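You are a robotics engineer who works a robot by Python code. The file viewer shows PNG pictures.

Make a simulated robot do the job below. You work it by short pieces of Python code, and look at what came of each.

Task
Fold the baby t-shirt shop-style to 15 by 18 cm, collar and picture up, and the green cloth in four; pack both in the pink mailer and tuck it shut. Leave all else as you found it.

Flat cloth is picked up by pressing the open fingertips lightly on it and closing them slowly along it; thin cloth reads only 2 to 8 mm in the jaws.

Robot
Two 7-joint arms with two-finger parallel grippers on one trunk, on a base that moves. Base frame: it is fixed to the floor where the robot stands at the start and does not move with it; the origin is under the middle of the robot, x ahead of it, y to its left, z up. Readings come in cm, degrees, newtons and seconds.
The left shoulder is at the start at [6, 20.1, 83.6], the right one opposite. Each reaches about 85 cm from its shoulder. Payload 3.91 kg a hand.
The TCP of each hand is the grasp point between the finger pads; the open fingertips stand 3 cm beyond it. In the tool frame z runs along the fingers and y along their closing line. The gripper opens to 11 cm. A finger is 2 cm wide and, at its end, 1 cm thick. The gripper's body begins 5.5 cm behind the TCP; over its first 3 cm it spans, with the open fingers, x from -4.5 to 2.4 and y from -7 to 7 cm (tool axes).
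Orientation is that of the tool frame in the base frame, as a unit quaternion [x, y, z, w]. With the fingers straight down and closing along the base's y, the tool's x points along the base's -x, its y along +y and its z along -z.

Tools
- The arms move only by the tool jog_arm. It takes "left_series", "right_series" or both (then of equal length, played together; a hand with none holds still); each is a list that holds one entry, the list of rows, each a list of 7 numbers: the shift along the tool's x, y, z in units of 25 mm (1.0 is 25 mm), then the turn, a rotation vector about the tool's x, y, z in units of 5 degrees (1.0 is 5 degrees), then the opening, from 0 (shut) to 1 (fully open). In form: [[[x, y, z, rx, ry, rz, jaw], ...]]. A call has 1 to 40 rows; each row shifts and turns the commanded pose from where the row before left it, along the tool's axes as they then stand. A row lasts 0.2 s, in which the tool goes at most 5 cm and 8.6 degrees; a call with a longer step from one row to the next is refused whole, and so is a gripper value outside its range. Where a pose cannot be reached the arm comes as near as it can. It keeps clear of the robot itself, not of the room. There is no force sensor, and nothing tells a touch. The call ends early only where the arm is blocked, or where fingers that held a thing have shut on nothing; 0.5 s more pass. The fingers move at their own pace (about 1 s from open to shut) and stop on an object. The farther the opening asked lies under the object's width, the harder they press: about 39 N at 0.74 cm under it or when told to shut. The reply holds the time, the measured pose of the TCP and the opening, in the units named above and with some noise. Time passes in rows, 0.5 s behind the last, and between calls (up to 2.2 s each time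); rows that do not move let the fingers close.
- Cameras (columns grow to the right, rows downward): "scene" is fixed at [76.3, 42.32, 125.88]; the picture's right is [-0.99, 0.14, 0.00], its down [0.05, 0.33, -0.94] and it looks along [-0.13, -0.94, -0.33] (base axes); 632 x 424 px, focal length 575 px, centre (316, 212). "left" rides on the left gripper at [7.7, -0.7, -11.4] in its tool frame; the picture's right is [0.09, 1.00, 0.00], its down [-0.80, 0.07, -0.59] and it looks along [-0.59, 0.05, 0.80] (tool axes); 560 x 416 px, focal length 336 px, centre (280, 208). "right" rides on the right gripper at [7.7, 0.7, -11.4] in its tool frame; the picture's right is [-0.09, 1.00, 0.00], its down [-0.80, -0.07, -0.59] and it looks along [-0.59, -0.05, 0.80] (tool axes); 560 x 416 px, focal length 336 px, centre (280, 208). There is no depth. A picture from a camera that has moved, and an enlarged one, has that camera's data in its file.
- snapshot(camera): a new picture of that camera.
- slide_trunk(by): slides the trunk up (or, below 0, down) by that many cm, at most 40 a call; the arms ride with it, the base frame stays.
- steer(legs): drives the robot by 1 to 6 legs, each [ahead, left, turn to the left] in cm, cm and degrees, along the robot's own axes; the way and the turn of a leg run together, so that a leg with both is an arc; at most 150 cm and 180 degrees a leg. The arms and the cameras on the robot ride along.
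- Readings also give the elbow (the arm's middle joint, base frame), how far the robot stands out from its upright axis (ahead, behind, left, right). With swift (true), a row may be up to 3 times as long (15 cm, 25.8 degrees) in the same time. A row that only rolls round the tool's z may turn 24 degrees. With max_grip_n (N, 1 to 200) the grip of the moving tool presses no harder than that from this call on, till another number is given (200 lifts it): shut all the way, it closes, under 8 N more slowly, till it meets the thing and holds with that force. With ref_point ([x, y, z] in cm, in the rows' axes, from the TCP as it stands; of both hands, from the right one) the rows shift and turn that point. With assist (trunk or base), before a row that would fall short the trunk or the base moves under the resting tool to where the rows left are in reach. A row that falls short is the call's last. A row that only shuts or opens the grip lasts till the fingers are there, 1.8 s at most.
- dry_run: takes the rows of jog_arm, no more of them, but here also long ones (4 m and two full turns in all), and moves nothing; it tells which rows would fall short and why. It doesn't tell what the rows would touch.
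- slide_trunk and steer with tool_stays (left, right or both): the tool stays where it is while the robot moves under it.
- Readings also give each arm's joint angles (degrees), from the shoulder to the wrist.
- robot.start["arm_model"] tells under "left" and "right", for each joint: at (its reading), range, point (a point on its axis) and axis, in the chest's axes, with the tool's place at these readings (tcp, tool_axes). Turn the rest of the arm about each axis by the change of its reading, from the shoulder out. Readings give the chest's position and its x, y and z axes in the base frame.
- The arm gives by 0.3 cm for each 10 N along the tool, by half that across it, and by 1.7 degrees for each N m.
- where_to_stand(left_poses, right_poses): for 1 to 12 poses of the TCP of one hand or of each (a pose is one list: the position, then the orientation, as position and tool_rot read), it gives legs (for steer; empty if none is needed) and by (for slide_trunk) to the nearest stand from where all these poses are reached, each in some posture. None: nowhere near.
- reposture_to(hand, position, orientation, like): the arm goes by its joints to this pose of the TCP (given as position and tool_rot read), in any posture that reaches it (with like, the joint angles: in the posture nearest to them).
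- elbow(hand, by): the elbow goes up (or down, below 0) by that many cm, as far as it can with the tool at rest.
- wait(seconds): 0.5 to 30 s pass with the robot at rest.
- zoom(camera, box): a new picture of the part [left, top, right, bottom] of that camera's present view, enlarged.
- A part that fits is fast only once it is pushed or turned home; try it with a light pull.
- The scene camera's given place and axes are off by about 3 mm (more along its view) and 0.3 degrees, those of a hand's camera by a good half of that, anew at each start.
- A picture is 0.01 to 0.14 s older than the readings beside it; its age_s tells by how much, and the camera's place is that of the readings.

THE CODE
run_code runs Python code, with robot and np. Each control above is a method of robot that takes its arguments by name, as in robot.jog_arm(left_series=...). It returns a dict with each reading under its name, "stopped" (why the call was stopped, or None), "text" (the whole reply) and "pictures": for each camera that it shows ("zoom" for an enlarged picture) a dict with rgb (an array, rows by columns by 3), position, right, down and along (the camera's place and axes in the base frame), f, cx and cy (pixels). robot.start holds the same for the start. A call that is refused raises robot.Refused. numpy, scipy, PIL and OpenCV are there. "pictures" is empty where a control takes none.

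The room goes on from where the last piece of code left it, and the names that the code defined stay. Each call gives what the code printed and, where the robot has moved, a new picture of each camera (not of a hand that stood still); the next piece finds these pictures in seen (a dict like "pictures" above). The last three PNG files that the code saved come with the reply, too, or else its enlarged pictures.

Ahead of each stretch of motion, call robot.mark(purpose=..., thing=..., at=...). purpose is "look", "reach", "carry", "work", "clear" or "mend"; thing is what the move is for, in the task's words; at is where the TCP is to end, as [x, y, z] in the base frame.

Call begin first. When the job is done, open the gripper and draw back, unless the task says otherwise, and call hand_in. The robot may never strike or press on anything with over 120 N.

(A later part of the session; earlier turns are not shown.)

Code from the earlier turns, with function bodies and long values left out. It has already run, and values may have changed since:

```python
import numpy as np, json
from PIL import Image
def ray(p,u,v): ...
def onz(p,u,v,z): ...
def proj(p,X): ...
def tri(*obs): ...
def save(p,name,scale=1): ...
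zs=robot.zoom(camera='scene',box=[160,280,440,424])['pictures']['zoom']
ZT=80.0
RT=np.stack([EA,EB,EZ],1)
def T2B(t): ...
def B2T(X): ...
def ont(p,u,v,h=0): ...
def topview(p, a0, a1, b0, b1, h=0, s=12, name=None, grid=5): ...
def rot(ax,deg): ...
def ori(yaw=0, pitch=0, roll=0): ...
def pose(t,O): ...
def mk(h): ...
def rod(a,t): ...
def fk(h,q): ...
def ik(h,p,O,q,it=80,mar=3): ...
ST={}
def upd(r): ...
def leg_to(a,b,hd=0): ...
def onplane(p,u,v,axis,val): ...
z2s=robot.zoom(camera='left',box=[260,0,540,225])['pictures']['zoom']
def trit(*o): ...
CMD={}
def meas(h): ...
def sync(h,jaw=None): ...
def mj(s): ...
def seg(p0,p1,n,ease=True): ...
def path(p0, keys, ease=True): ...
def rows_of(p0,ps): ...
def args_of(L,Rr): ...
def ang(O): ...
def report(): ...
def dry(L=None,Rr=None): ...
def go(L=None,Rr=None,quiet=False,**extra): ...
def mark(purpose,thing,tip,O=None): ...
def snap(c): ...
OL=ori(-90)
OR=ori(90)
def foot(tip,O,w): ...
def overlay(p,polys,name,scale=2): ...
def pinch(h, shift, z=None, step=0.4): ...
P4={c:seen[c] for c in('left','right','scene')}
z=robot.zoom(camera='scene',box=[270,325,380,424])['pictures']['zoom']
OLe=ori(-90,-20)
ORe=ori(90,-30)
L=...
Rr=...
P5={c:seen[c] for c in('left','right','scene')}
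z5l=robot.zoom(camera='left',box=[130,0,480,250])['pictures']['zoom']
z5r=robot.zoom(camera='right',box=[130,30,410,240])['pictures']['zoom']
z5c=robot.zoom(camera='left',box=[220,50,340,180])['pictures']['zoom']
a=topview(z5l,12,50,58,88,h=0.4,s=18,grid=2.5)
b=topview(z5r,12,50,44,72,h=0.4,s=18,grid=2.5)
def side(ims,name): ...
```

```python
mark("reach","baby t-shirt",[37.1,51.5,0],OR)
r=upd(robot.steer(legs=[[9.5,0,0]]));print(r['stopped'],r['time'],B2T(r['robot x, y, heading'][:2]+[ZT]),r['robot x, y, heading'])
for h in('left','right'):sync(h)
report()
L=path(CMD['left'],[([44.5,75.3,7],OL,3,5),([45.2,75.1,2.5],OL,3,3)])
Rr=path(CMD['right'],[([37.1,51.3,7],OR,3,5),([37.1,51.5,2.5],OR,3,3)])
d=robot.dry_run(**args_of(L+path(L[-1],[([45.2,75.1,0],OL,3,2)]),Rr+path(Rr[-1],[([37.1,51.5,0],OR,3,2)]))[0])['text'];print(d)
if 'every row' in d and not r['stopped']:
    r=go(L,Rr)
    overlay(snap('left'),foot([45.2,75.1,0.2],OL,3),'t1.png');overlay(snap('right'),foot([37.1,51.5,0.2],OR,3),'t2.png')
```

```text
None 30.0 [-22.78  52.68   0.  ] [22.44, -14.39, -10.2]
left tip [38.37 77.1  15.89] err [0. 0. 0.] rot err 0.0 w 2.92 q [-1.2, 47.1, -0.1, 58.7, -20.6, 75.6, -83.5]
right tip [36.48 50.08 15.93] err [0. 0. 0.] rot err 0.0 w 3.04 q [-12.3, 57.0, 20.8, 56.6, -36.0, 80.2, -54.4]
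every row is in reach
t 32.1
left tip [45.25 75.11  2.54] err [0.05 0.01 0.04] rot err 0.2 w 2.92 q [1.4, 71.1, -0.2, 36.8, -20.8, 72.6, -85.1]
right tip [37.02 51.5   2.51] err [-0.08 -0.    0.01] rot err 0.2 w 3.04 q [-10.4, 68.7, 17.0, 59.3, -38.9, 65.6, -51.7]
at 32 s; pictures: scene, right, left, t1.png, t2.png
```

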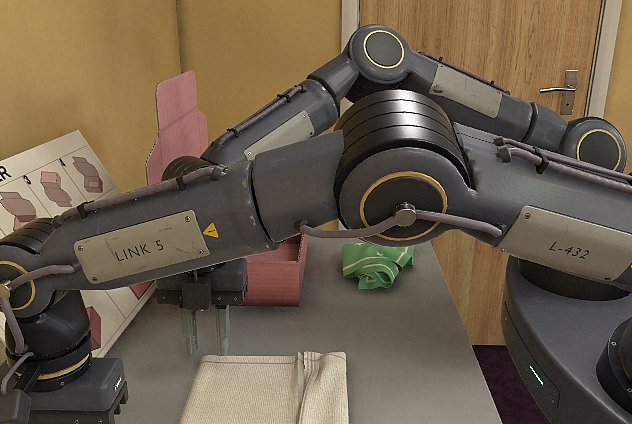

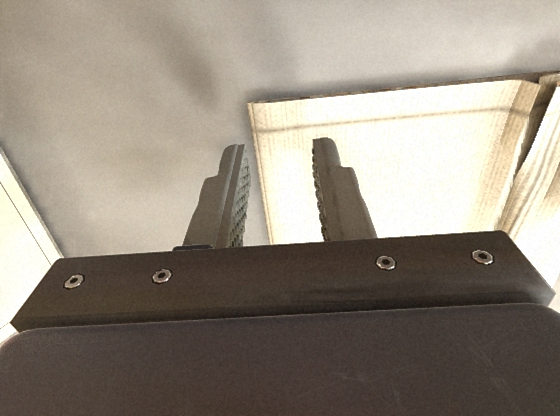

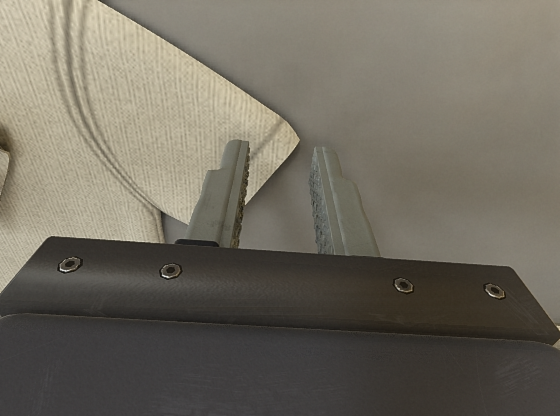

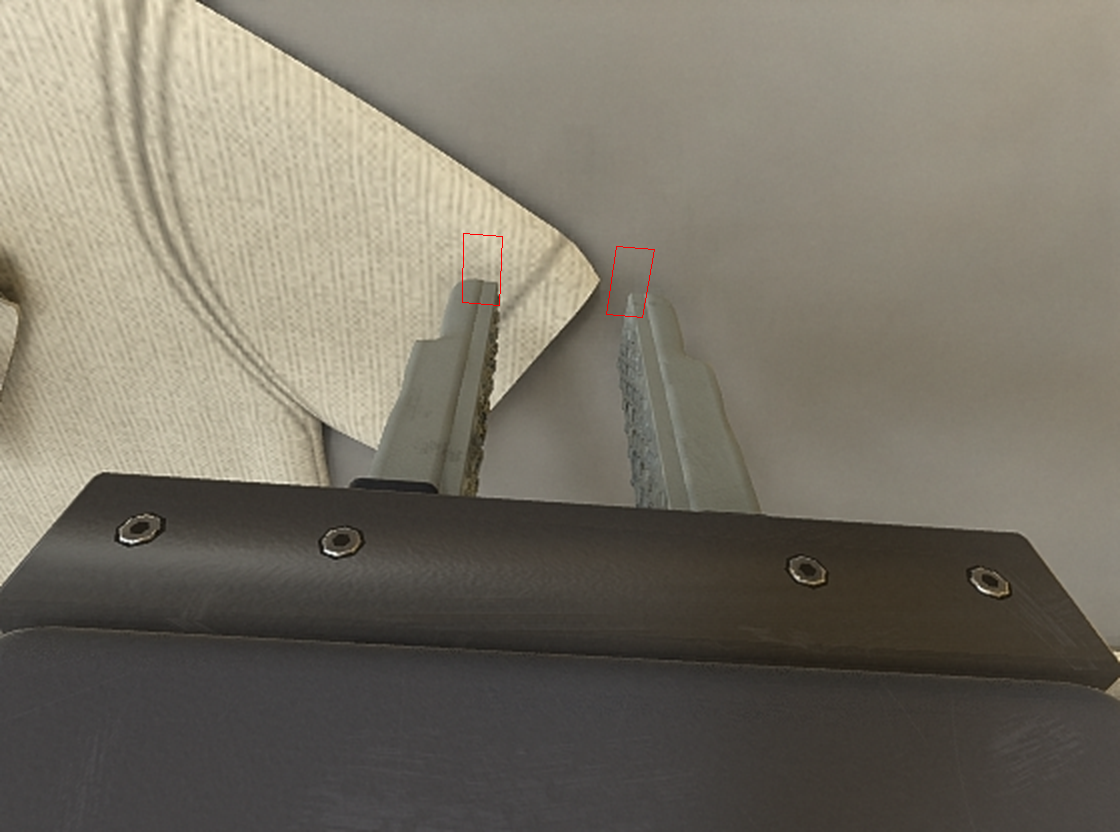

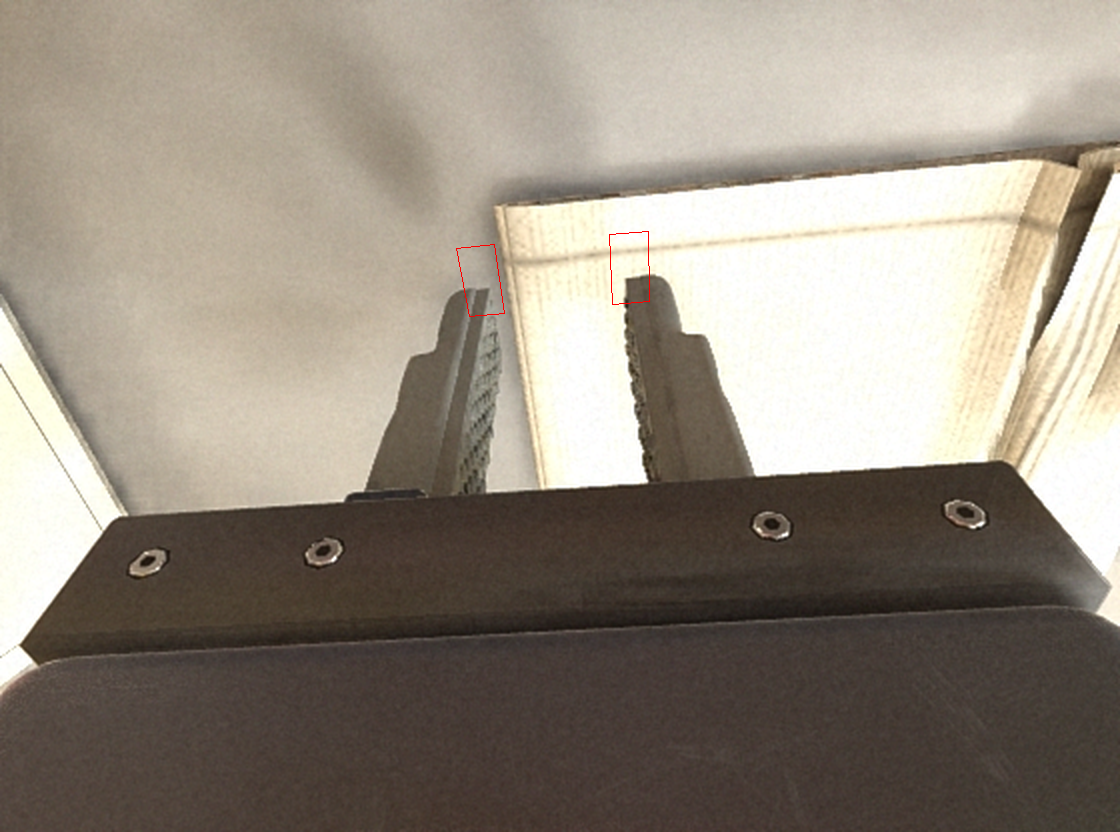

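```python
L=path(CMD['left'],[([45.2,75.1,0.5],OL,3.0,2),([45.2,75.1,0.0],OL,3.0,2)])
Rr=path(CMD['right'],[([37.15,51.5,0.5],OR,3.0,2),([37.15,51.5,0.0],OR,3.0,2)])
r=go(L,Rr)
r=go(pinch('left',[-1.1,0,0],0.03),pinch('right',[-1.1,0,0],0.03))
robot.zoom(camera='left',box=[200,90,360,210]);robot.zoom(camera='right',box=[200,90,360,210])
```

```text
t 33.1
left tip [45.23 75.14  0.26] err [0.03 0.04 0.26] rot err 0.2 w 2.92 q [2.2, 73.3, -0.3, 36.5, -20.9, 70.6, -85.2]
right tip [37.04 51.48  0.21] err [-0.11 -0.02  0.21] rot err 0.2 w 3.04 q [-9.8, 71.0, 16.3, 59.0, -39.5, 63.3, -51.6]
t 35.3
left tip [44.15 75.13  0.26] err [0.05 0.03 0.23] rot err 0.3 w 0.2 q [2.2, 70.4, -0.4, 42.6, -21.2, 67.4, -84.4]
right tip [35.99 51.51  0.23] err [-0.06  0.01  0.2 ] rot err 0.2 w 0.47 q [-9.8, 69.3, 16.1, 62.8, -39.7, 61.5, -50.1]
at 35 s; pictures: scene, right, left, 078_zoom.png, 079_zoom.png
```

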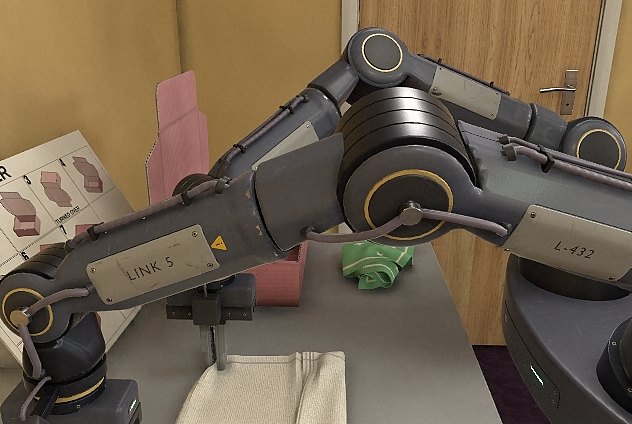

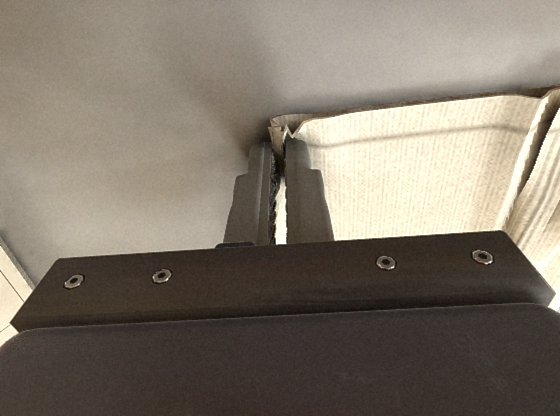

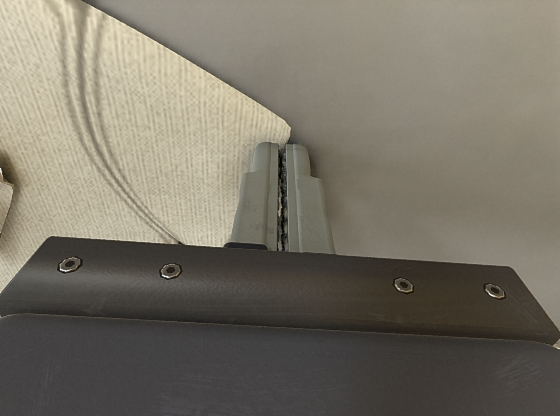

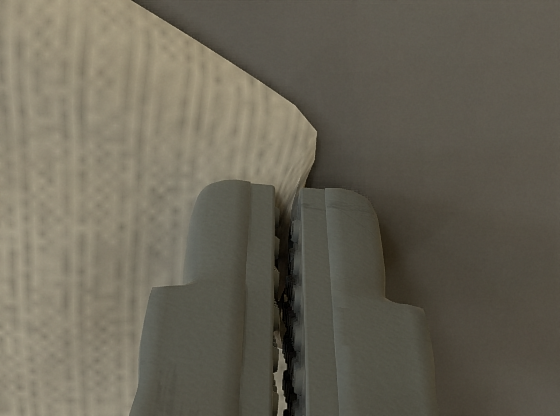

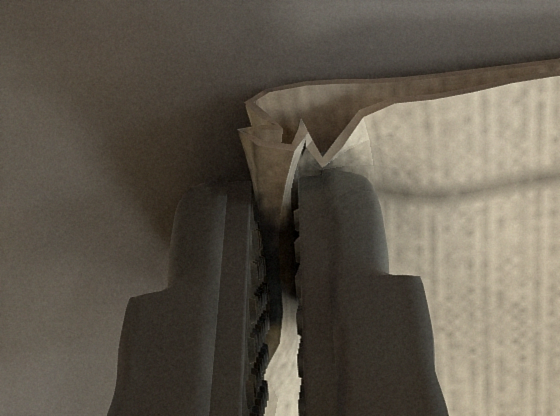

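```python
OLe=ori(-90,35);ORe=ori(90,38)
mark("work","baby t-shirt",[31,51.5,1.6],ORe)
L=path(CMD['left'],[([41.2,75.1,4.8],ori(-90,2),0,4),([33,75.1,9.3],ori(-90,12),0,5),([25.8,75.1,6.2],ori(-90,25),0,4),([22.6,75.1,2.3],OLe,0,4)])
Rr=path(CMD['right'],[([35.4,51.5,1.8],ori(90,2),0,4),([33.4,51.5,3.0],ori(90,14),0,5),([31.8,51.5,2.5],ori(90,28),0,4),([31.1,51.5,1.7],ORe,0,4)])
d=robot.dry_run(**args_of(L,Rr)[0])['text'];print(d)
if 'every row' in d:
    r=go(L,Rr)
    P6={c:snap(c) for c in('left','right','scene')}
    side([topview(P6['left'],12,40,62,86,h=0.6,s=22,grid=2.5),topview(P6['right'],12,40,44,62,h=0.6,s=22,grid=2.5)],'t1.png')
    save(robot.zoom(camera='scene',box=[220,325,370,424])['pictures']['zoom'],'t2.png')
```

```text
every row is in reach
t 39.3
left tip [22.5  75.11  2.31] err [-0.1   0.01  0.01] rot err 0.2 w 0.2 q [-36.9, 50.8, -52.2, 133.2, -31.5, -31.3, -53.8]
right tip [30.98 51.47  1.71] err [-0.12 -0.03  0.01] rot err 0.2 w 0.43 q [-41.4, 58.7, -19.4, 108.1, -116.0, 21.0, 51.3]
at 39 s; pictures: scene, right, left, t1.png, t2.png
```

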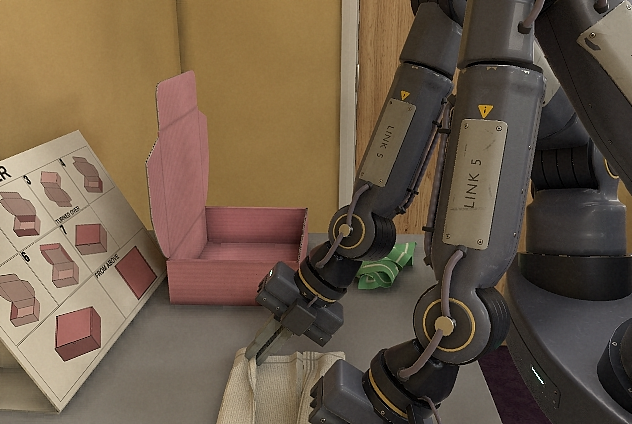

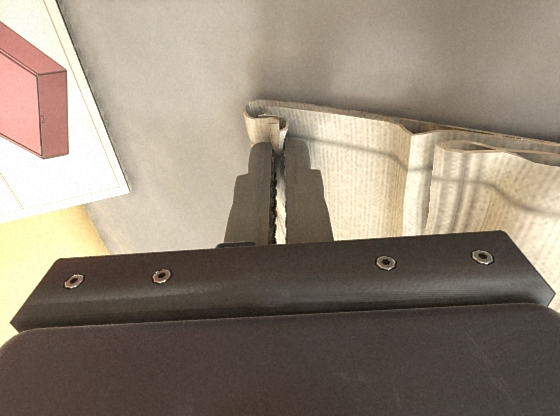

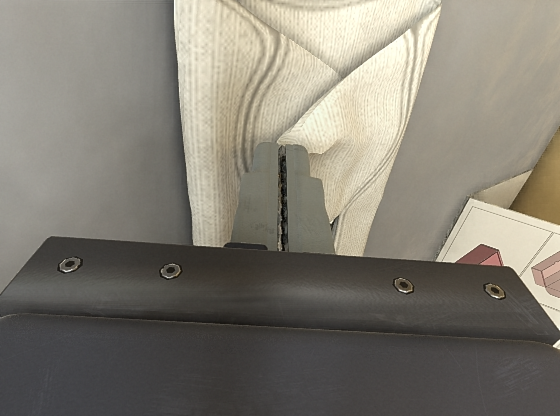

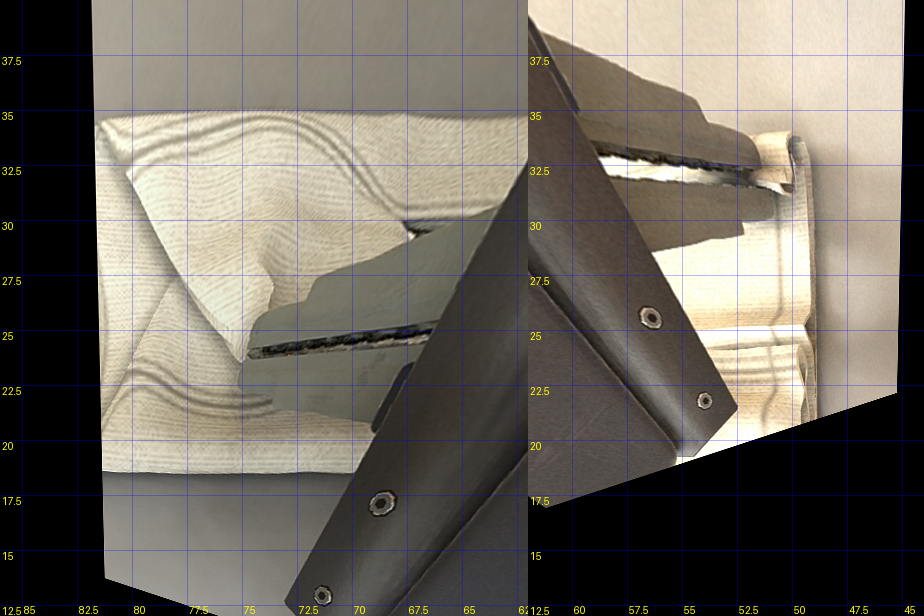

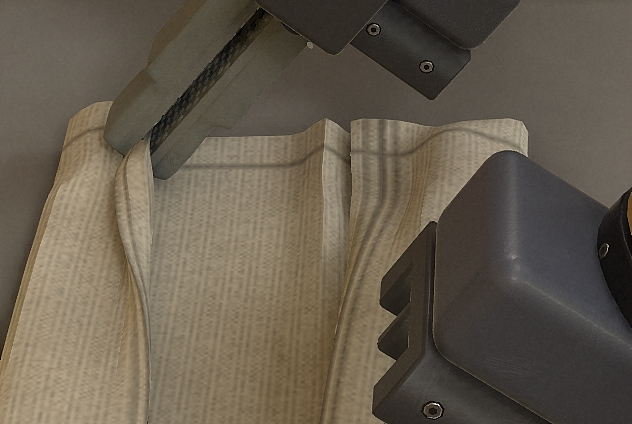

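```python
z6=robot.zoom(camera='scene',box=[210,335,360,424])['pictures']['zoom']
topview(z6,14,40,44,64,h=0.7,s=26,name='t1.png',grid=2.5)
print([ont(P6['scene'],u,v,0.6) for u,v in((236,352),(228,375),(219,420))])
print([ont(P6['right'],u,v,0.8) for u,v in((244,112),(249,140))],trit((P6['right'],245,110),(P6['scene'],236,353)))
print([ont(P6['left'],u,v,1.1) for u,v in((440,5),(415,100),(385,195),(368,245))])
print([ont(P6['left'],u,v,0.4) for u,v in((174,5),(182,120),(192,240))])
```

```text
[array([33.99, 48.48,  0.6 ]), array([34.12, 53.93,  0.6 ]), array([33.56, 62.78,  0.6 ])]
[array([33.78, 49.89,  0.8 ]), array([33.73, 51.44,  0.8 ])] (array([33.64, 49.65,  1.06]), [0.17, 0.17])
[array([33.53, 81.52,  1.1 ]), array([34.13, 76.13,  1.1 ]), array([34.3 , 68.47,  1.1 ]), array([34.23, 63.07,  1.1 ])]
[array([18.66, 81.18,  0.4 ]), array([18.57, 76.96,  0.4 ]), array([18.52, 70.12,  0.4 ])]
at 39 s; pictures: t1.png
```

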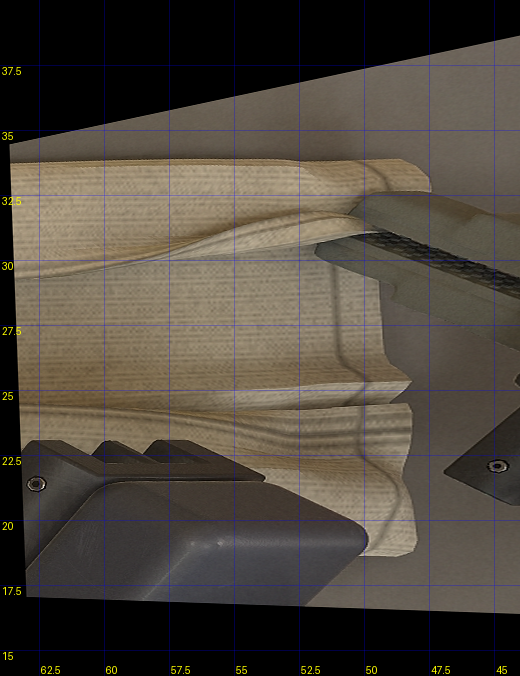

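```python
def release(h,w=2.4,still=+1,n=4):
    # open so that the finger on the tool's still*y side stays where it is
    t,O,_=CMD[h];out=[]
    for i in range(n+1):
        x=min(w,1.2+(w-1.2)*i/(n-1));s=min(1,i/n)
        out.append((t-still*O[:,1]*(w-0.3)/2*s,O,x))
    return out
r=go(path(CMD['left'],[([21.0,75.1,2.1],OLe,0,3)]),path(CMD['right'],[([30.5,51.5,1.6],ORe,0,3)]),quiet=True)
print(CMD['left'][1][:,1],CMD['right'][1][:,1])
def lowside(h): return 1 if CMD[h][1][2,1]<0 else -1
L=release('left',2.0,lowside('left'));Rr=release('right',2.0,lowside('right'))
print(L[-1][0],Rr[-1][0])
L+=path(L[-1],[(L[-1][0]+[-2.6,0,2.6],OLe,2.4,3),([22,77,15],ori(-90,5),3,6)])
Rr+=path(Rr[-1],[(Rr[-1][0]+[-2.8,0,2.6],ORe,2.4,3),([26,53,15],ori(90,5),3,6)])
d=robot.dry_run(**args_of(L,Rr)[0])['text'];print(d)
if 'every row' in d:
    mark("clear","baby t-shirt",[26,53,15],OR)
    r=go(L,Rr)
    P7={c:snap(c) for c in('left','right','scene')}
    side([topview(P7['left'],12,40,58,88,h=0.6,s=20,grid=2.5),topview(P7['right'],12,40,44,70,h=0.6,s=20,grid=2.5)],'t1.png')
    save(robot.zoom(camera='scene',box=[220,325,370,424])['pictures']['zoom'],'t2.png')
```

```text
[0.82 0.   0.57] [-0.79  0.   -0.62]
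[21.7  75.1   2.59] [31.17 51.5   2.12]
every row is in reach
t 49.0
left tip [21.95 76.96 15.03] err [-0.05 -0.04  0.03] rot err 0.3 w 2.96 q [-12.8, 19.7, -14.2, 106.8, -19.6, 50.3, -79.4]
right tip [25.83 52.97 15.05] err [-0.17 -0.03  0.05] rot err 0.1 w 2.92 q [-23.1, 42.1, 10.5, 88.0, -31.0, 60.8, -41.4]
at 49 s; pictures: scene, right, left, t1.png, t2.png
```

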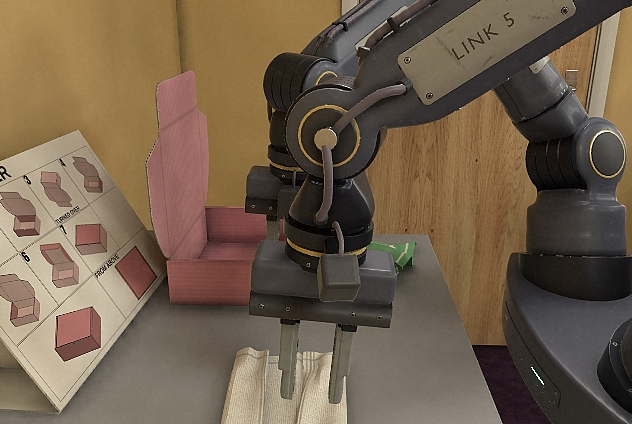

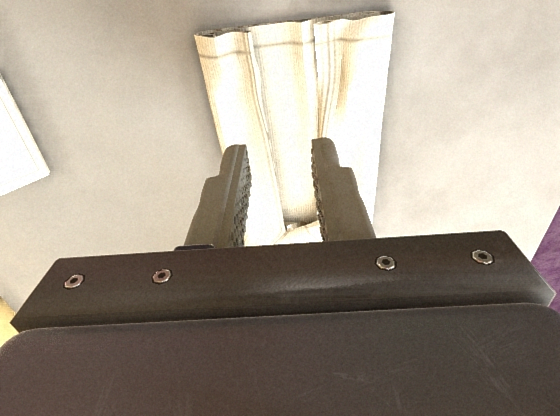

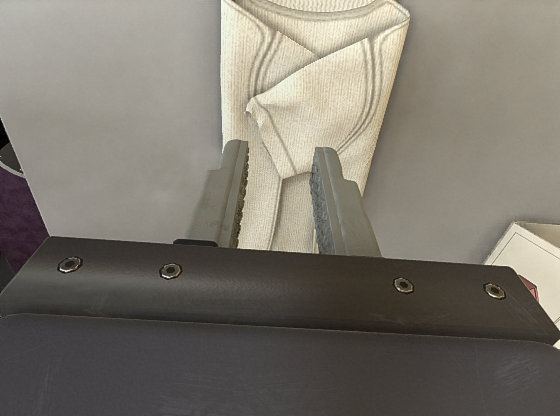

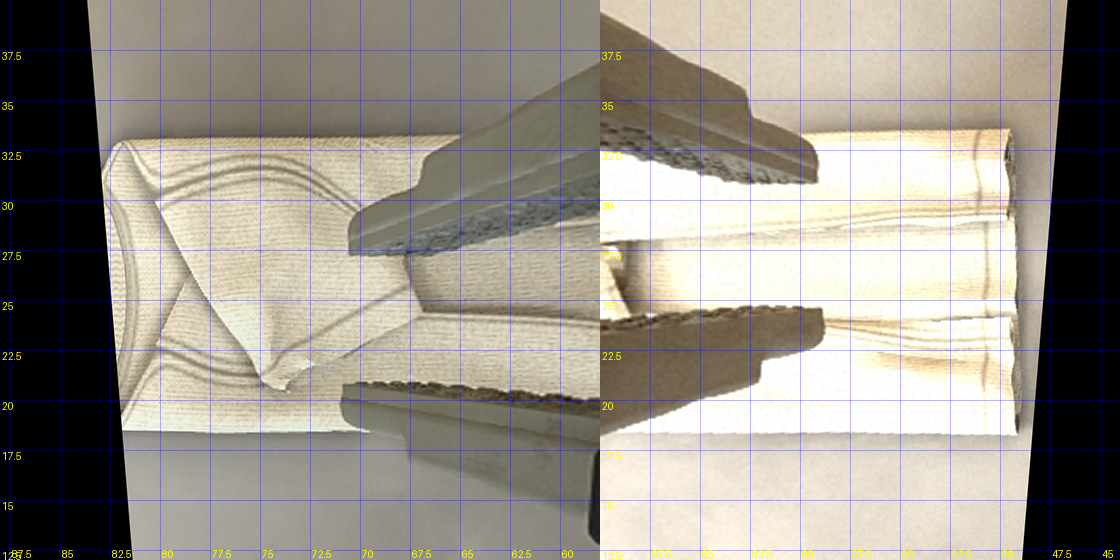

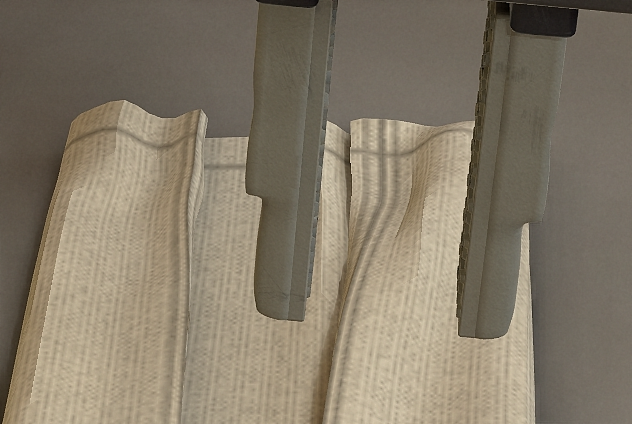

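```python
def OLf(roll,p=-6): return ori(-180,p,roll)
def ORf(roll,p=12): return ori(0,p,roll)
L=path(CMD['left'],[([29,81,13],ori(-135,0),3.3,6),([32.5,82.2,9],OLf(-5),3.3,6),([32.5,82.2,4],OLf(-5),3.3,3)])
Rr=path(CMD['right'],[([20,62,15],ori(45,9),3.3,6),([18.5,79,10],ORf(-3),3.3,6),([19,82.6,4],ORf(-5),3.3,3)])
dry(L,Rr)
L2=path(L[-1],[([32.5,81,0.3],OLf(-5),0,2),([32.5,77,5.5],OLf(0),0,3),([32.5,68,9],OLf(12),0,4),([32.5,58,6],OLf(28),0,4),([32.5,52,2],OLf(38),0,4),([32.5,49,5],OLf(38),0,2)])
R2=path(Rr[-1],[([19,81,0.3],ORf(-5),0,2),([19,77,5.5],ORf(0),0,3),([19,68,9],ORf(12),0,4),([19,58,6],ORf(28),0,4),([19,52,2],ORf(38),0,4),([19,49,5],ORf(38),0,2)])
dry(L+L2,Rr+R2)
```

```text
left_series 15 rows; max step 2.2 cm 7.6 deg
right_series 15 rows; max step 3.5 cm 7.5 deg
every row is in reach
left_series 34 rows; max step 3.0 cm 7.6 deg
right_series 34 rows; max step 3.5 cm 7.5 deg
every row is in reach
at 49 s; pictures: scene
```

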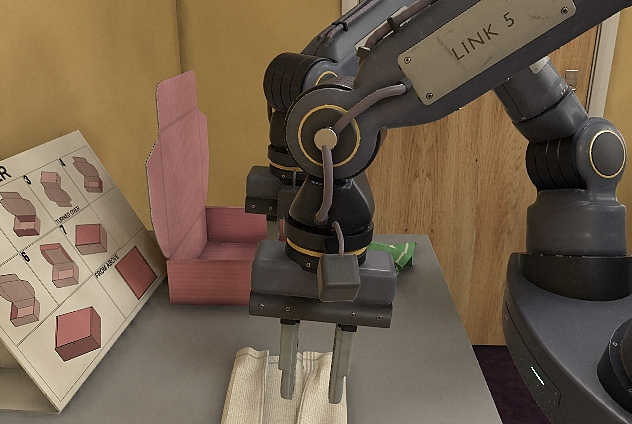

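```python
def chest():
    return np.array(ST['chest position']),np.array(ST['chest axes']).T
def t2c(tip,O):
    c,A=chest();return A.T@(T2B(tip-3*O[:,2])-c),A.T@RT@O
def c2t(x):
    c,A=chest();return B2T(c+A@x)
def handpts(tip,O,w):
    # spheres (centre, radius) that cover hand, camera and wrist
    S=[]
    for y in(-5,-2.5,0,2.5,5):
        for x in(-2.5,0.4):
            for z in(-10.5,-13):S.append((np.array([x,y,z]),2.2))
    S+=[(np.array([7.7,0,-15]),2.6),(np.array([5,0,-16]),2.2),(np.array([0,0,-17]),4.3),(np.array([0,0,-23.5]),5.5)]
    for s in(-1,1):
        for z in(-1,-3,-5,-7):S.append((np.array([0,s*(w/2+0.6),z]),1.1))
    return [(tip+O@c,r) for c,r in S]
def armpts(h,q):
    _,_,pts,_=fk(h,q);s,e,w=c2t(pts[1]),c2t(pts[3]),c2t(pts[5])
    return [(s+(e-s)*k,5.8) for k in np.linspace(0,1,8)]+[(e+(w-e)*k,5.0) for k in np.linspace(0,1,8)]
def clear(L,Rr,every=1):
    n=max(len(L or[]),len(Rr or[]));q={h:np.array(ST[h+'_joint angles']) for h in('left','right')};out=[]
    for i in range(n):
        S={}
        for h,ps in(('left',L),('right',Rr)):
            p=(ps[min(i,len(ps)-1)] if ps else CMD[h]);q[h],e=ik(h,*t2c(p[0],p[1]),q[h]);S[h]=handpts(*p)+armpts(h,q[h])
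        A=np.array([c for c,_ in S['left']]);B=np.array([c for c,_ in S['right']]);ra=np.array([r for _,r in S['left']]);rb=np.array([r for _,r in S['right']])
        D=np.linalg.norm(A[:,None]-B[None],axis=2)-ra[:,None]-rb[None];out.append(D.min())
    print('arm gap',np.round(out[::every],1),'q',q['left'].round(),q['right'].round())
clear(L+L2,Rr+R2)
```

```text
arm gap [13.2 12.8 12.4 12.2 11.3  9.9  8.3  6.2  4.   1.8  0.6  0.2 -0.4 -0.4
 -0.3  0.4  1.2  1.4  1.2  1.2  1.6  2.1  2.7  3.3  3.9  4.5  4.8  5.
  5.1  5.1  4.9  4.   2.6  1.3] q [ -33.   96.   13.   17.  -55.  110. -139.] [ 25.  43.  32. 124. -28.   6.  27.]
at 49 s; pictures: none, as the robot has not moved
```

```python
def clear(L,Rr,every=1,verbose=False):
    n=max(len(L or[]),len(Rr or[]));q={h:np.array(ST[h+'_joint angles']) for h in('left','right')};out=[];best=(99,)
    for i in range(n):
        S={};E={}
        for h,ps in(('left',L),('right',Rr)):
            p=(ps[min(i,len(ps)-1)] if ps else CMD[h]);q[h],e=ik(h,*t2c(p[0],p[1]),q[h]);S[h]=handpts(*p)+armpts(h,q[h]);E[h]=S[h][-8][0]
        A=np.array([c for c,_ in S['left']]);B=np.array([c for c,_ in S['right']]);ra=np.array([r for _,r in S['left']]);rb=np.array([r for _,r in S['right']])
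        D=np.linalg.norm(A[:,None]-B[None],axis=2)-ra[:,None]-rb[None];out.append(D.min());k=np.unravel_index(D.argmin(),D.shape)
        if verbose and i%3==0:print(i,round(D.min(),1),k,A[k[0]],B[k[1]],'elbows',E['left'],E['right'])
    print('arm gap',np.round(out[::every],1),'q',q['left'].round(),q['right'].round())
clear(L+L2,Rr+R2,verbose=True)
print(B2T(ST['left_elbow']),B2T(ST['right_elbow']))
```

```text
0 13.2 (np.int64(23), np.int64(23)) [20.69 77.37 38.35] [23.3  53.3  38.39] elbows [-4.71 81.78 55.93] [ 4.11 33.1  52.44]
3 12.2 (np.int64(23), np.int64(23)) [25.82 79.87 37.4 ] [18.77 57.78 38.29] elbows [-0.63 82.58 53.75] [ 1.94 36.5  53.72]
6 8.3 (np.int64(44), np.int64(23)) [18.39 82.62 42.47] [15.67 64.53 37.97] elbows [ 2.8  83.76 51.05] [ 0.41 42.09 53.38]
9 1.8 (np.int64(43), np.int64(23)) [17.45 84.59 42.04] [14.12 74.73 35.43] elbows [ 5.49 85.32 47.98] [-0.48 50.86 49.27]
12 -0.4 (np.int64(43), np.int64(23)) [18.84 88.16 37.1 ] [13.74 82.12 30.84] elbows [ 6.75 91.09 42.01] [-0.8  57.26 42.87]
15 0.4 (np.int64(43), np.int64(23)) [19.64 88.09 33.52] [14.11 84.05 25.05] elbows [ 8.16 91.27 39.59] [-0.07 59.54 38.16]
18 1.2 (np.int64(43), np.int64(23)) [20.03 84.86 35.  ] [14.11 79.22 26.6 ] elbows [ 8.84 89.05 41.  ] [ 0.09 56.63 42.93]
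21 2.1 (np.int64(43), np.int64(23)) [20.58 78.26 38.17] [14.11 70.45 30.7 ] elbows [ 9.81 84.14 43.48] [ 0.05 49.96 49.57]
24 3.9 (np.int64(44), np.int64(23)) [25.17 66.63 36.21] [14.11 59.12 30.79] elbows [12.14 76.76 42.95] [ 1.09 41.63 53.11]
27 5.0 (np.int64(44), np.int64(23)) [26.   55.61 31.69] [14.11 47.21 26.3 ] elbows [14.08 67.03 38.42] [ 5.15 31.24 51.57]
30 4.9 (np.int64(44), np.int64(23)) [25.92 48.57 26.19] [14.11 40.08 21.18] elbows [13.9  60.16 32.44] [ 8.24 22.63 46.37]
33 1.3 (np.int64(43), np.int64(17)) [21.71 46.22 26.37] [18.74 44.79 18.51] elbows [11.78 54.91 28.57] [ 4.59 15.32 45.51]
arm gap [13.2 12.8 12.4 12.2 11.3  9.9  8.3  6.2  4.   1.8  0.6  0.2 -0.4 -0.4
 -0.3  0.4  1.2  1.4  1.2  1.2  1.6  2.1  2.7  3.3  3.9  4.5  4.8  5.
  5.1  5.1  4.9  4.   2.6  1.3] q [ -33.   96.   13.   17.  -55.  110. -139.] [ 25.  43.  32. 124. -28.   6.  27.]
[-5.59 81.5  56.3 ] [ 4.33 32.49 52.2 ]
at 49 s; pictures: none, as the robot has not moved
```

```python
def plan(pl,pr,rollend=35):
    L=path(CMD['left'],[([29,81,13],ori(-135,pl),3.3,6),([32.5,82.2,9],OLf(-5,pl),3.3,6),([32.5,82.2,4],OLf(-5,pl),3.3,3)])
    Rr=path(CMD['right'],[([21,62,14],ori(45,pr*.7),3.3,6),([19.3,79,8.5],ORf(-3,pr),3.3,6),([19.5,82.6,4],ORf(-5,pr),3.3,3)])
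    K=[(81,0.3,-5,2),(77,5.5,0,3),(68,9,12,4),(58,6,28,4),(52,2,rollend,4),(49,5,rollend,2)]
    L2=path(L[-1],[([32.5,b,z],OLf(ro,pl),0,n) for b,z,ro,n in K]);R2=path(Rr[-1],[([19.5,b,z],ORf(ro,pr),0,n) for b,z,ro,n in K])
    return L,Rr,L2,R2
for pl,pr in((0,20),(6,20),(6,25),(10,25),(10,30)):
    L,Rr,L2,R2=plan(pl,pr);print(pl,pr);clear(L+L2,Rr+R2,every=2)
```

```text
0 20
arm gap [13.3 12.6 11.7  9.   5.3  2.9  2.1  1.9  3.1  3.3  3.4  4.1  5.   5.9
  6.2  6.2  5.1] q [ -32.   86.   11.   36.  -53.   98. -131.] [ -3.  38.   2. 129. -54. -14.  63.]
6 20
arm gap [13.2 12.2 11.3  8.6  4.9  2.4  1.7  1.5  2.7  2.5  2.5  2.9  3.8  4.7
  4.9  5.   4.7] q [ -34.   82.    7.   46.  -52.   91. -128.] [ -3.  38.   2. 129. -54. -14.  63.]
6 25
arm gap [13.2 12.5 11.7  9.2  5.8  3.9  3.   2.2  2.4  3.1  4.2  4.7  5.5  6.3
  6.6  5.9  5.8] q [ -34.   82.    7.   46.  -52.   91. -128.] [-31.  43. -28. 132. -53. -33.  72.]
10 25
arm gap [13.2 12.2 11.3  8.8  5.4  3.3  2.8  2.5  2.6  3.2  3.6  3.9  4.6  5.3
  5.5  4.9  4.8] q [ -36.   79.    4.   52.  -52.   85. -125.] [-31.  43. -28. 132. -53. -33.  72.]
10 30
arm gap [13.2 12.4 11.7  9.4  6.4  3.6  2.1  1.1  1.3  1.7  3.3  5.2  6.3  7.
  6.6  4.   3.9] q [ -36.   79.    4.   52.  -52.   85. -125.] [-49.  54. -48. 135. -47. -50.  79.]
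at 49 s; pictures: none, as the robot has not moved
```

```python
c0=list(ST['chest position'])
for dz in(0,4,8):
    ST['chest position']=[c0[0],c0[1],c0[2]+dz]
    for pl,pr in((3,15),(3,22)):
        L,Rr,L2,R2=plan(pl,pr);print(dz,pl,pr);clear(L+L2,Rr+R2,every=2)
ST['chest position']=c0
```

```text
0 3 15
arm gap [13.2 12.2 11.2  8.4  4.3  1.5  0.5  0.1  1.4  1.2  1.3  1.9  2.8  3.7
  4.   4.   3.7] q [ -33.   84.    9.   41.  -53.   94. -129.] [ 16.  40.  24. 125. -36.   2.  38.]
0 3 22
arm gap [13.3 12.5 11.7  9.1  5.4  3.3  2.6  2.5  3.   3.6  3.7  4.2  5.1  5.9
  6.2  6.3  5.5] q [ -33.   84.    9.   41.  -53.   94. -129.] [-15.  38. -12. 130. -55. -22.  68.]
4 3 15
arm gap [13.2 12.2 11.4  8.8  5.2  2.5  1.6  1.2  2.4  2.3  2.3  2.7  3.5  4.
  4.2  4.1  3.8] q [ -33.   88.    6.   40.  -50.   91. -129.] [ 12.  46.  15. 124. -44.  -6.  44.]
4 3 22
arm gap [13.3 12.5 11.9  9.6  6.4  4.4  3.2  2.4  2.5  3.1  4.3  5.1  5.8  6.4
  6.2  5.3  5.3] q [ -33.   88.    6.   40.  -50.   91. -129.] [-20.  48. -20. 129. -51. -32.  65.]
8 3 15
arm gap [13.2 12.2 11.5  9.2  5.9  3.6  2.6  2.2  3.3  3.2  3.3  3.6  4.   4.3
  4.3  4.   3.8] q [ -33.   92.    2.   38.  -47.   87. -129.] [  7.  53.   7. 122. -48. -14.  48.]
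8 3 22
arm gap [13.3 12.5 11.9 10.1  7.4  4.4  2.7  1.9  2.3  2.3  3.4  5.1  6.5  6.2
  5.   3.8  3.7] q [ -33.   92.    2.   38.  -47.   87. -129.] [-21.  58. -24. 126. -48. -40.  63.]
at 49 s; pictures: none, as the robot has not moved
```

```python
PL,PR=3,22
L,Rr,L2,R2=plan(PL,PR)
d=robot.dry_run(**args_of(L+L2,Rr+R2)[0])['text'];print(d)
if 'every row' in d:
    mark("reach","baby t-shirt",[19.5,82.6,0.3],ORf(-5,PR))
    r=go(L,Rr)
    P8={c:snap(c) for c in('left','right','scene')}
    side([topview(P8['left'],14,38,74,88,h=0.6,s=32,grid=1),topview(P8['right'],14,38,74,88,h=0.6,s=32,grid=1)],'t1.png')
```

```text
every row is in reach
t 53.1
left tip [32.39 82.14  3.98] err [-0.11 -0.06 -0.02] rot err 0.2 w 3.28 q [23.0, 45.5, 18.7, 82.6, -35.6, 52.8, -169.3]
right tip [19.41 82.6   4.06] err [-0.09 -0.    0.06] rot err 0.3 w 3.24 q [-66.8, 82.7, -13.3, 52.9, -21.0, 58.1, 72.2]
at 53 s; pictures: scene, right, left, t1.png
```

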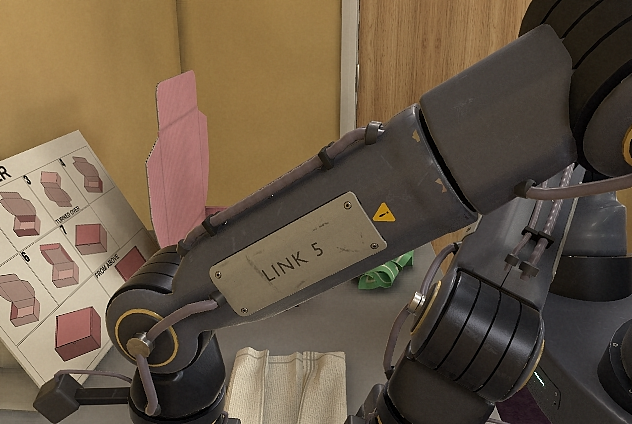

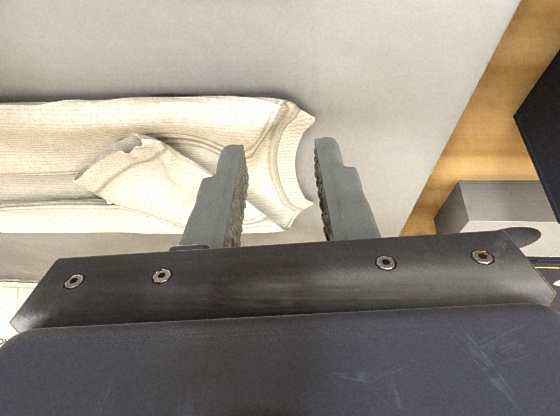

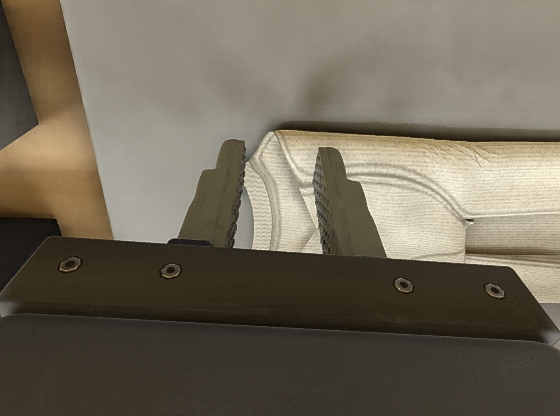

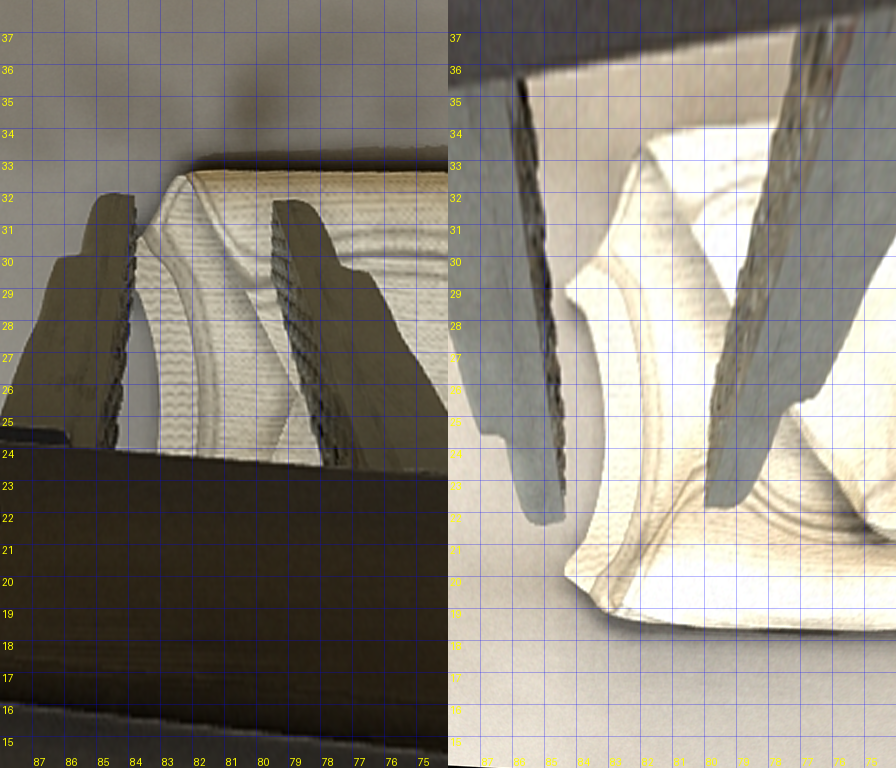

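```python
L=path(CMD['left'],[([31.95,81.9,1.0],OLf(-5,PL),3.3,3),([31.95,81.9,0.12],OLf(-5,PL),3.3,3)])
Rr=path(CMD['right'],[([19.85,82.75,1.3],ORf(-5,PR),3.3,3),([19.85,82.75,0.45],ORf(-5,PR),3.3,3)])
r=go(L,Rr)
a=robot.zoom(camera='left',box=[200,80,360,200])['pictures']['zoom'];b=robot.zoom(camera='right',box=[200,80,360,200])['pictures']['zoom']
def I(p):return Image.fromarray(p['rgb'])
side([I(a),I(b)],'t1.png')
```

```text
t 54.7
left tip [31.89 81.87  0.31] err [-0.06 -0.03  0.19] rot err 0.2 w 3.28 q [23.5, 48.9, 17.1, 84.0, -37.6, 47.9, -167.9]
right tip [19.82 82.77  0.64] err [-0.03  0.02  0.19] rot err 0.4 w 3.24 q [-66.0, 86.9, -13.6, 51.1, -21.1, 55.7, 73.0]
at 55 s; pictures: scene, right, left, t1.png
```

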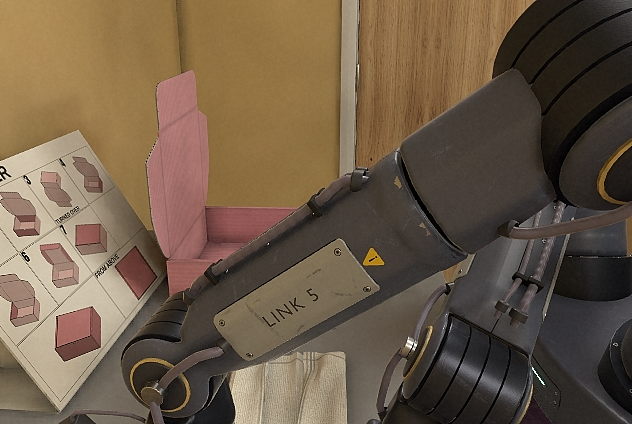

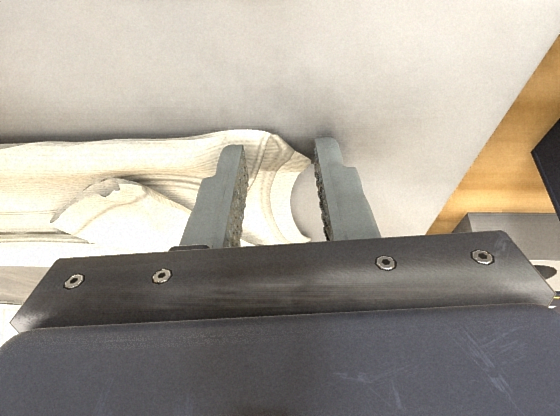

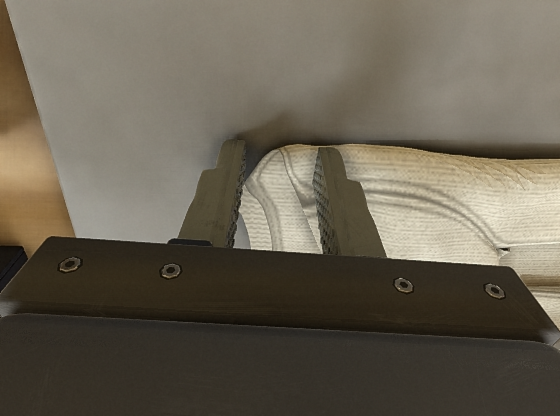

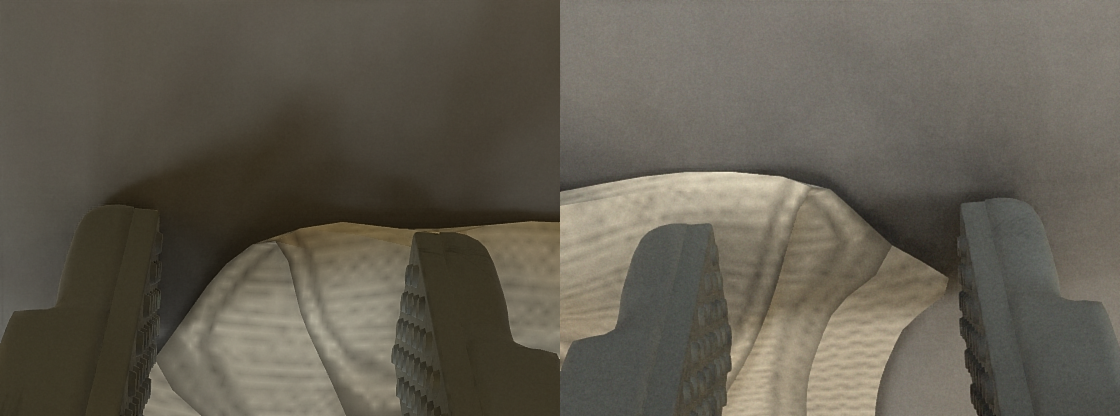

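```python
r=go(pinch('left',[0,-1.25,0],0.15),pinch('right',[0,-1.25,0],0.48))
def hz(box=[200,80,360,200],name='t1.png'):
    a=robot.zoom(camera='left',box=box)['pictures']['zoom'];b=robot.zoom(camera='right',box=box)['pictures']['zoom'];side([I(a),I(b)],name);return a,b
hz()
```

```text
t 56.8
left tip [31.94 80.77  0.42] err [-0.01  0.12  0.27] rot err 0.5 w 0.62 q [22.1, 49.0, 16.8, 84.6, -38.0, 47.6, -166.1]
right tip [19.72 81.53  0.67] err [-0.13  0.03  0.19] rot err 0.2 w 0.2 q [-66.0, 84.9, -13.9, 55.4, -21.4, 53.5, 73.2]
at 57 s; pictures: scene, right, left, t1.png
```

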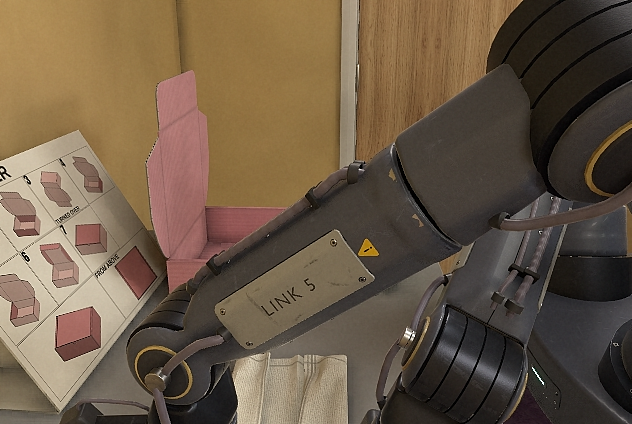

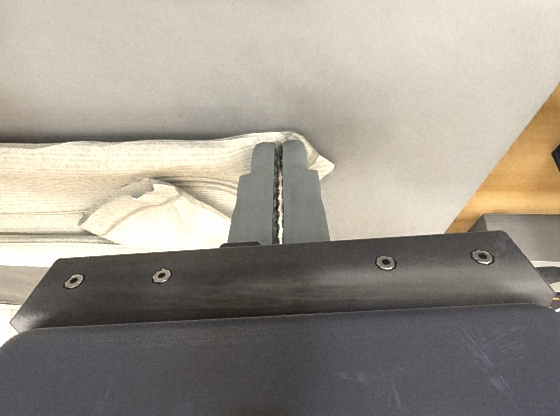

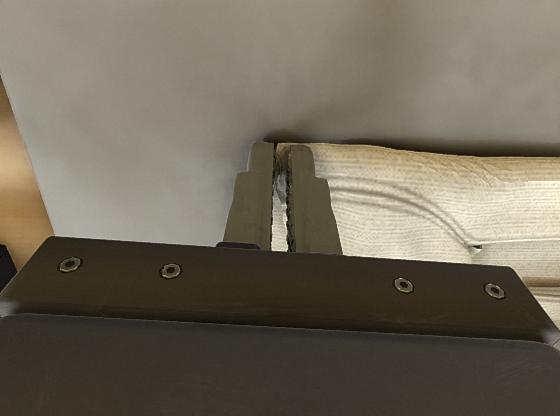

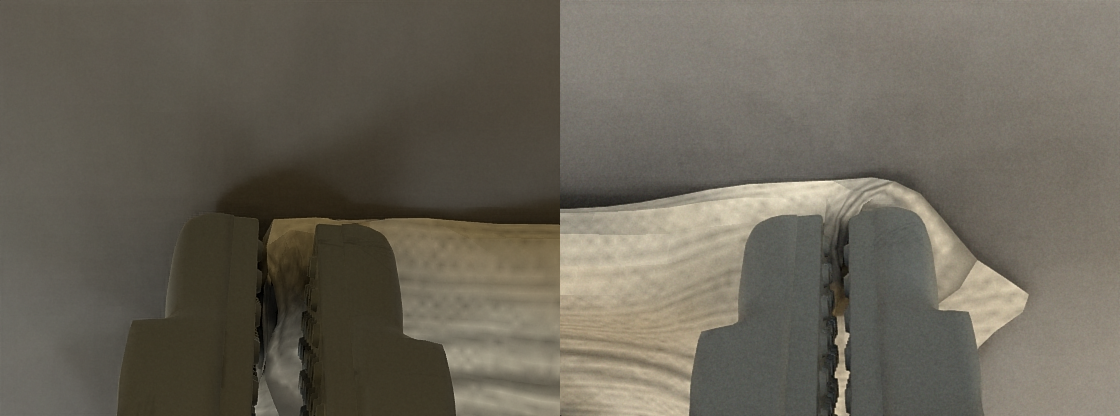

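```python
mark("work","baby t-shirt",[19.8,52,2],ORf(35,PR))
L=path(CMD['left'],[([31.95,79.8,2.6],OLf(-3,PL),0,3),([31.95,76.5,6],OLf(3,PL),0,4)])
Rr=path(CMD['right'],[([19.8,80.5,3.1],ORf(-3,PR),0,3),([19.7,77.0,6.5],ORf(3,PR),0,4)])
r=go(L,Rr)
hz([160,40,440,250])
```

```text
t 58.8
left tip [31.9  76.47  6.03] err [-0.05 -0.03  0.03] rot err 0.2 w 0.27 q [9.8, 44.1, 14.1, 86.8, -41.9, 54.5, -154.3]
right tip [19.59 76.99  6.57] err [-0.11 -0.01  0.07] rot err 0.3 w 0.2 q [-65.6, 68.1, -14.7, 76.7, -21.7, 40.7, 73.4]
at 59 s; pictures: scene, right, left, t1.png
```

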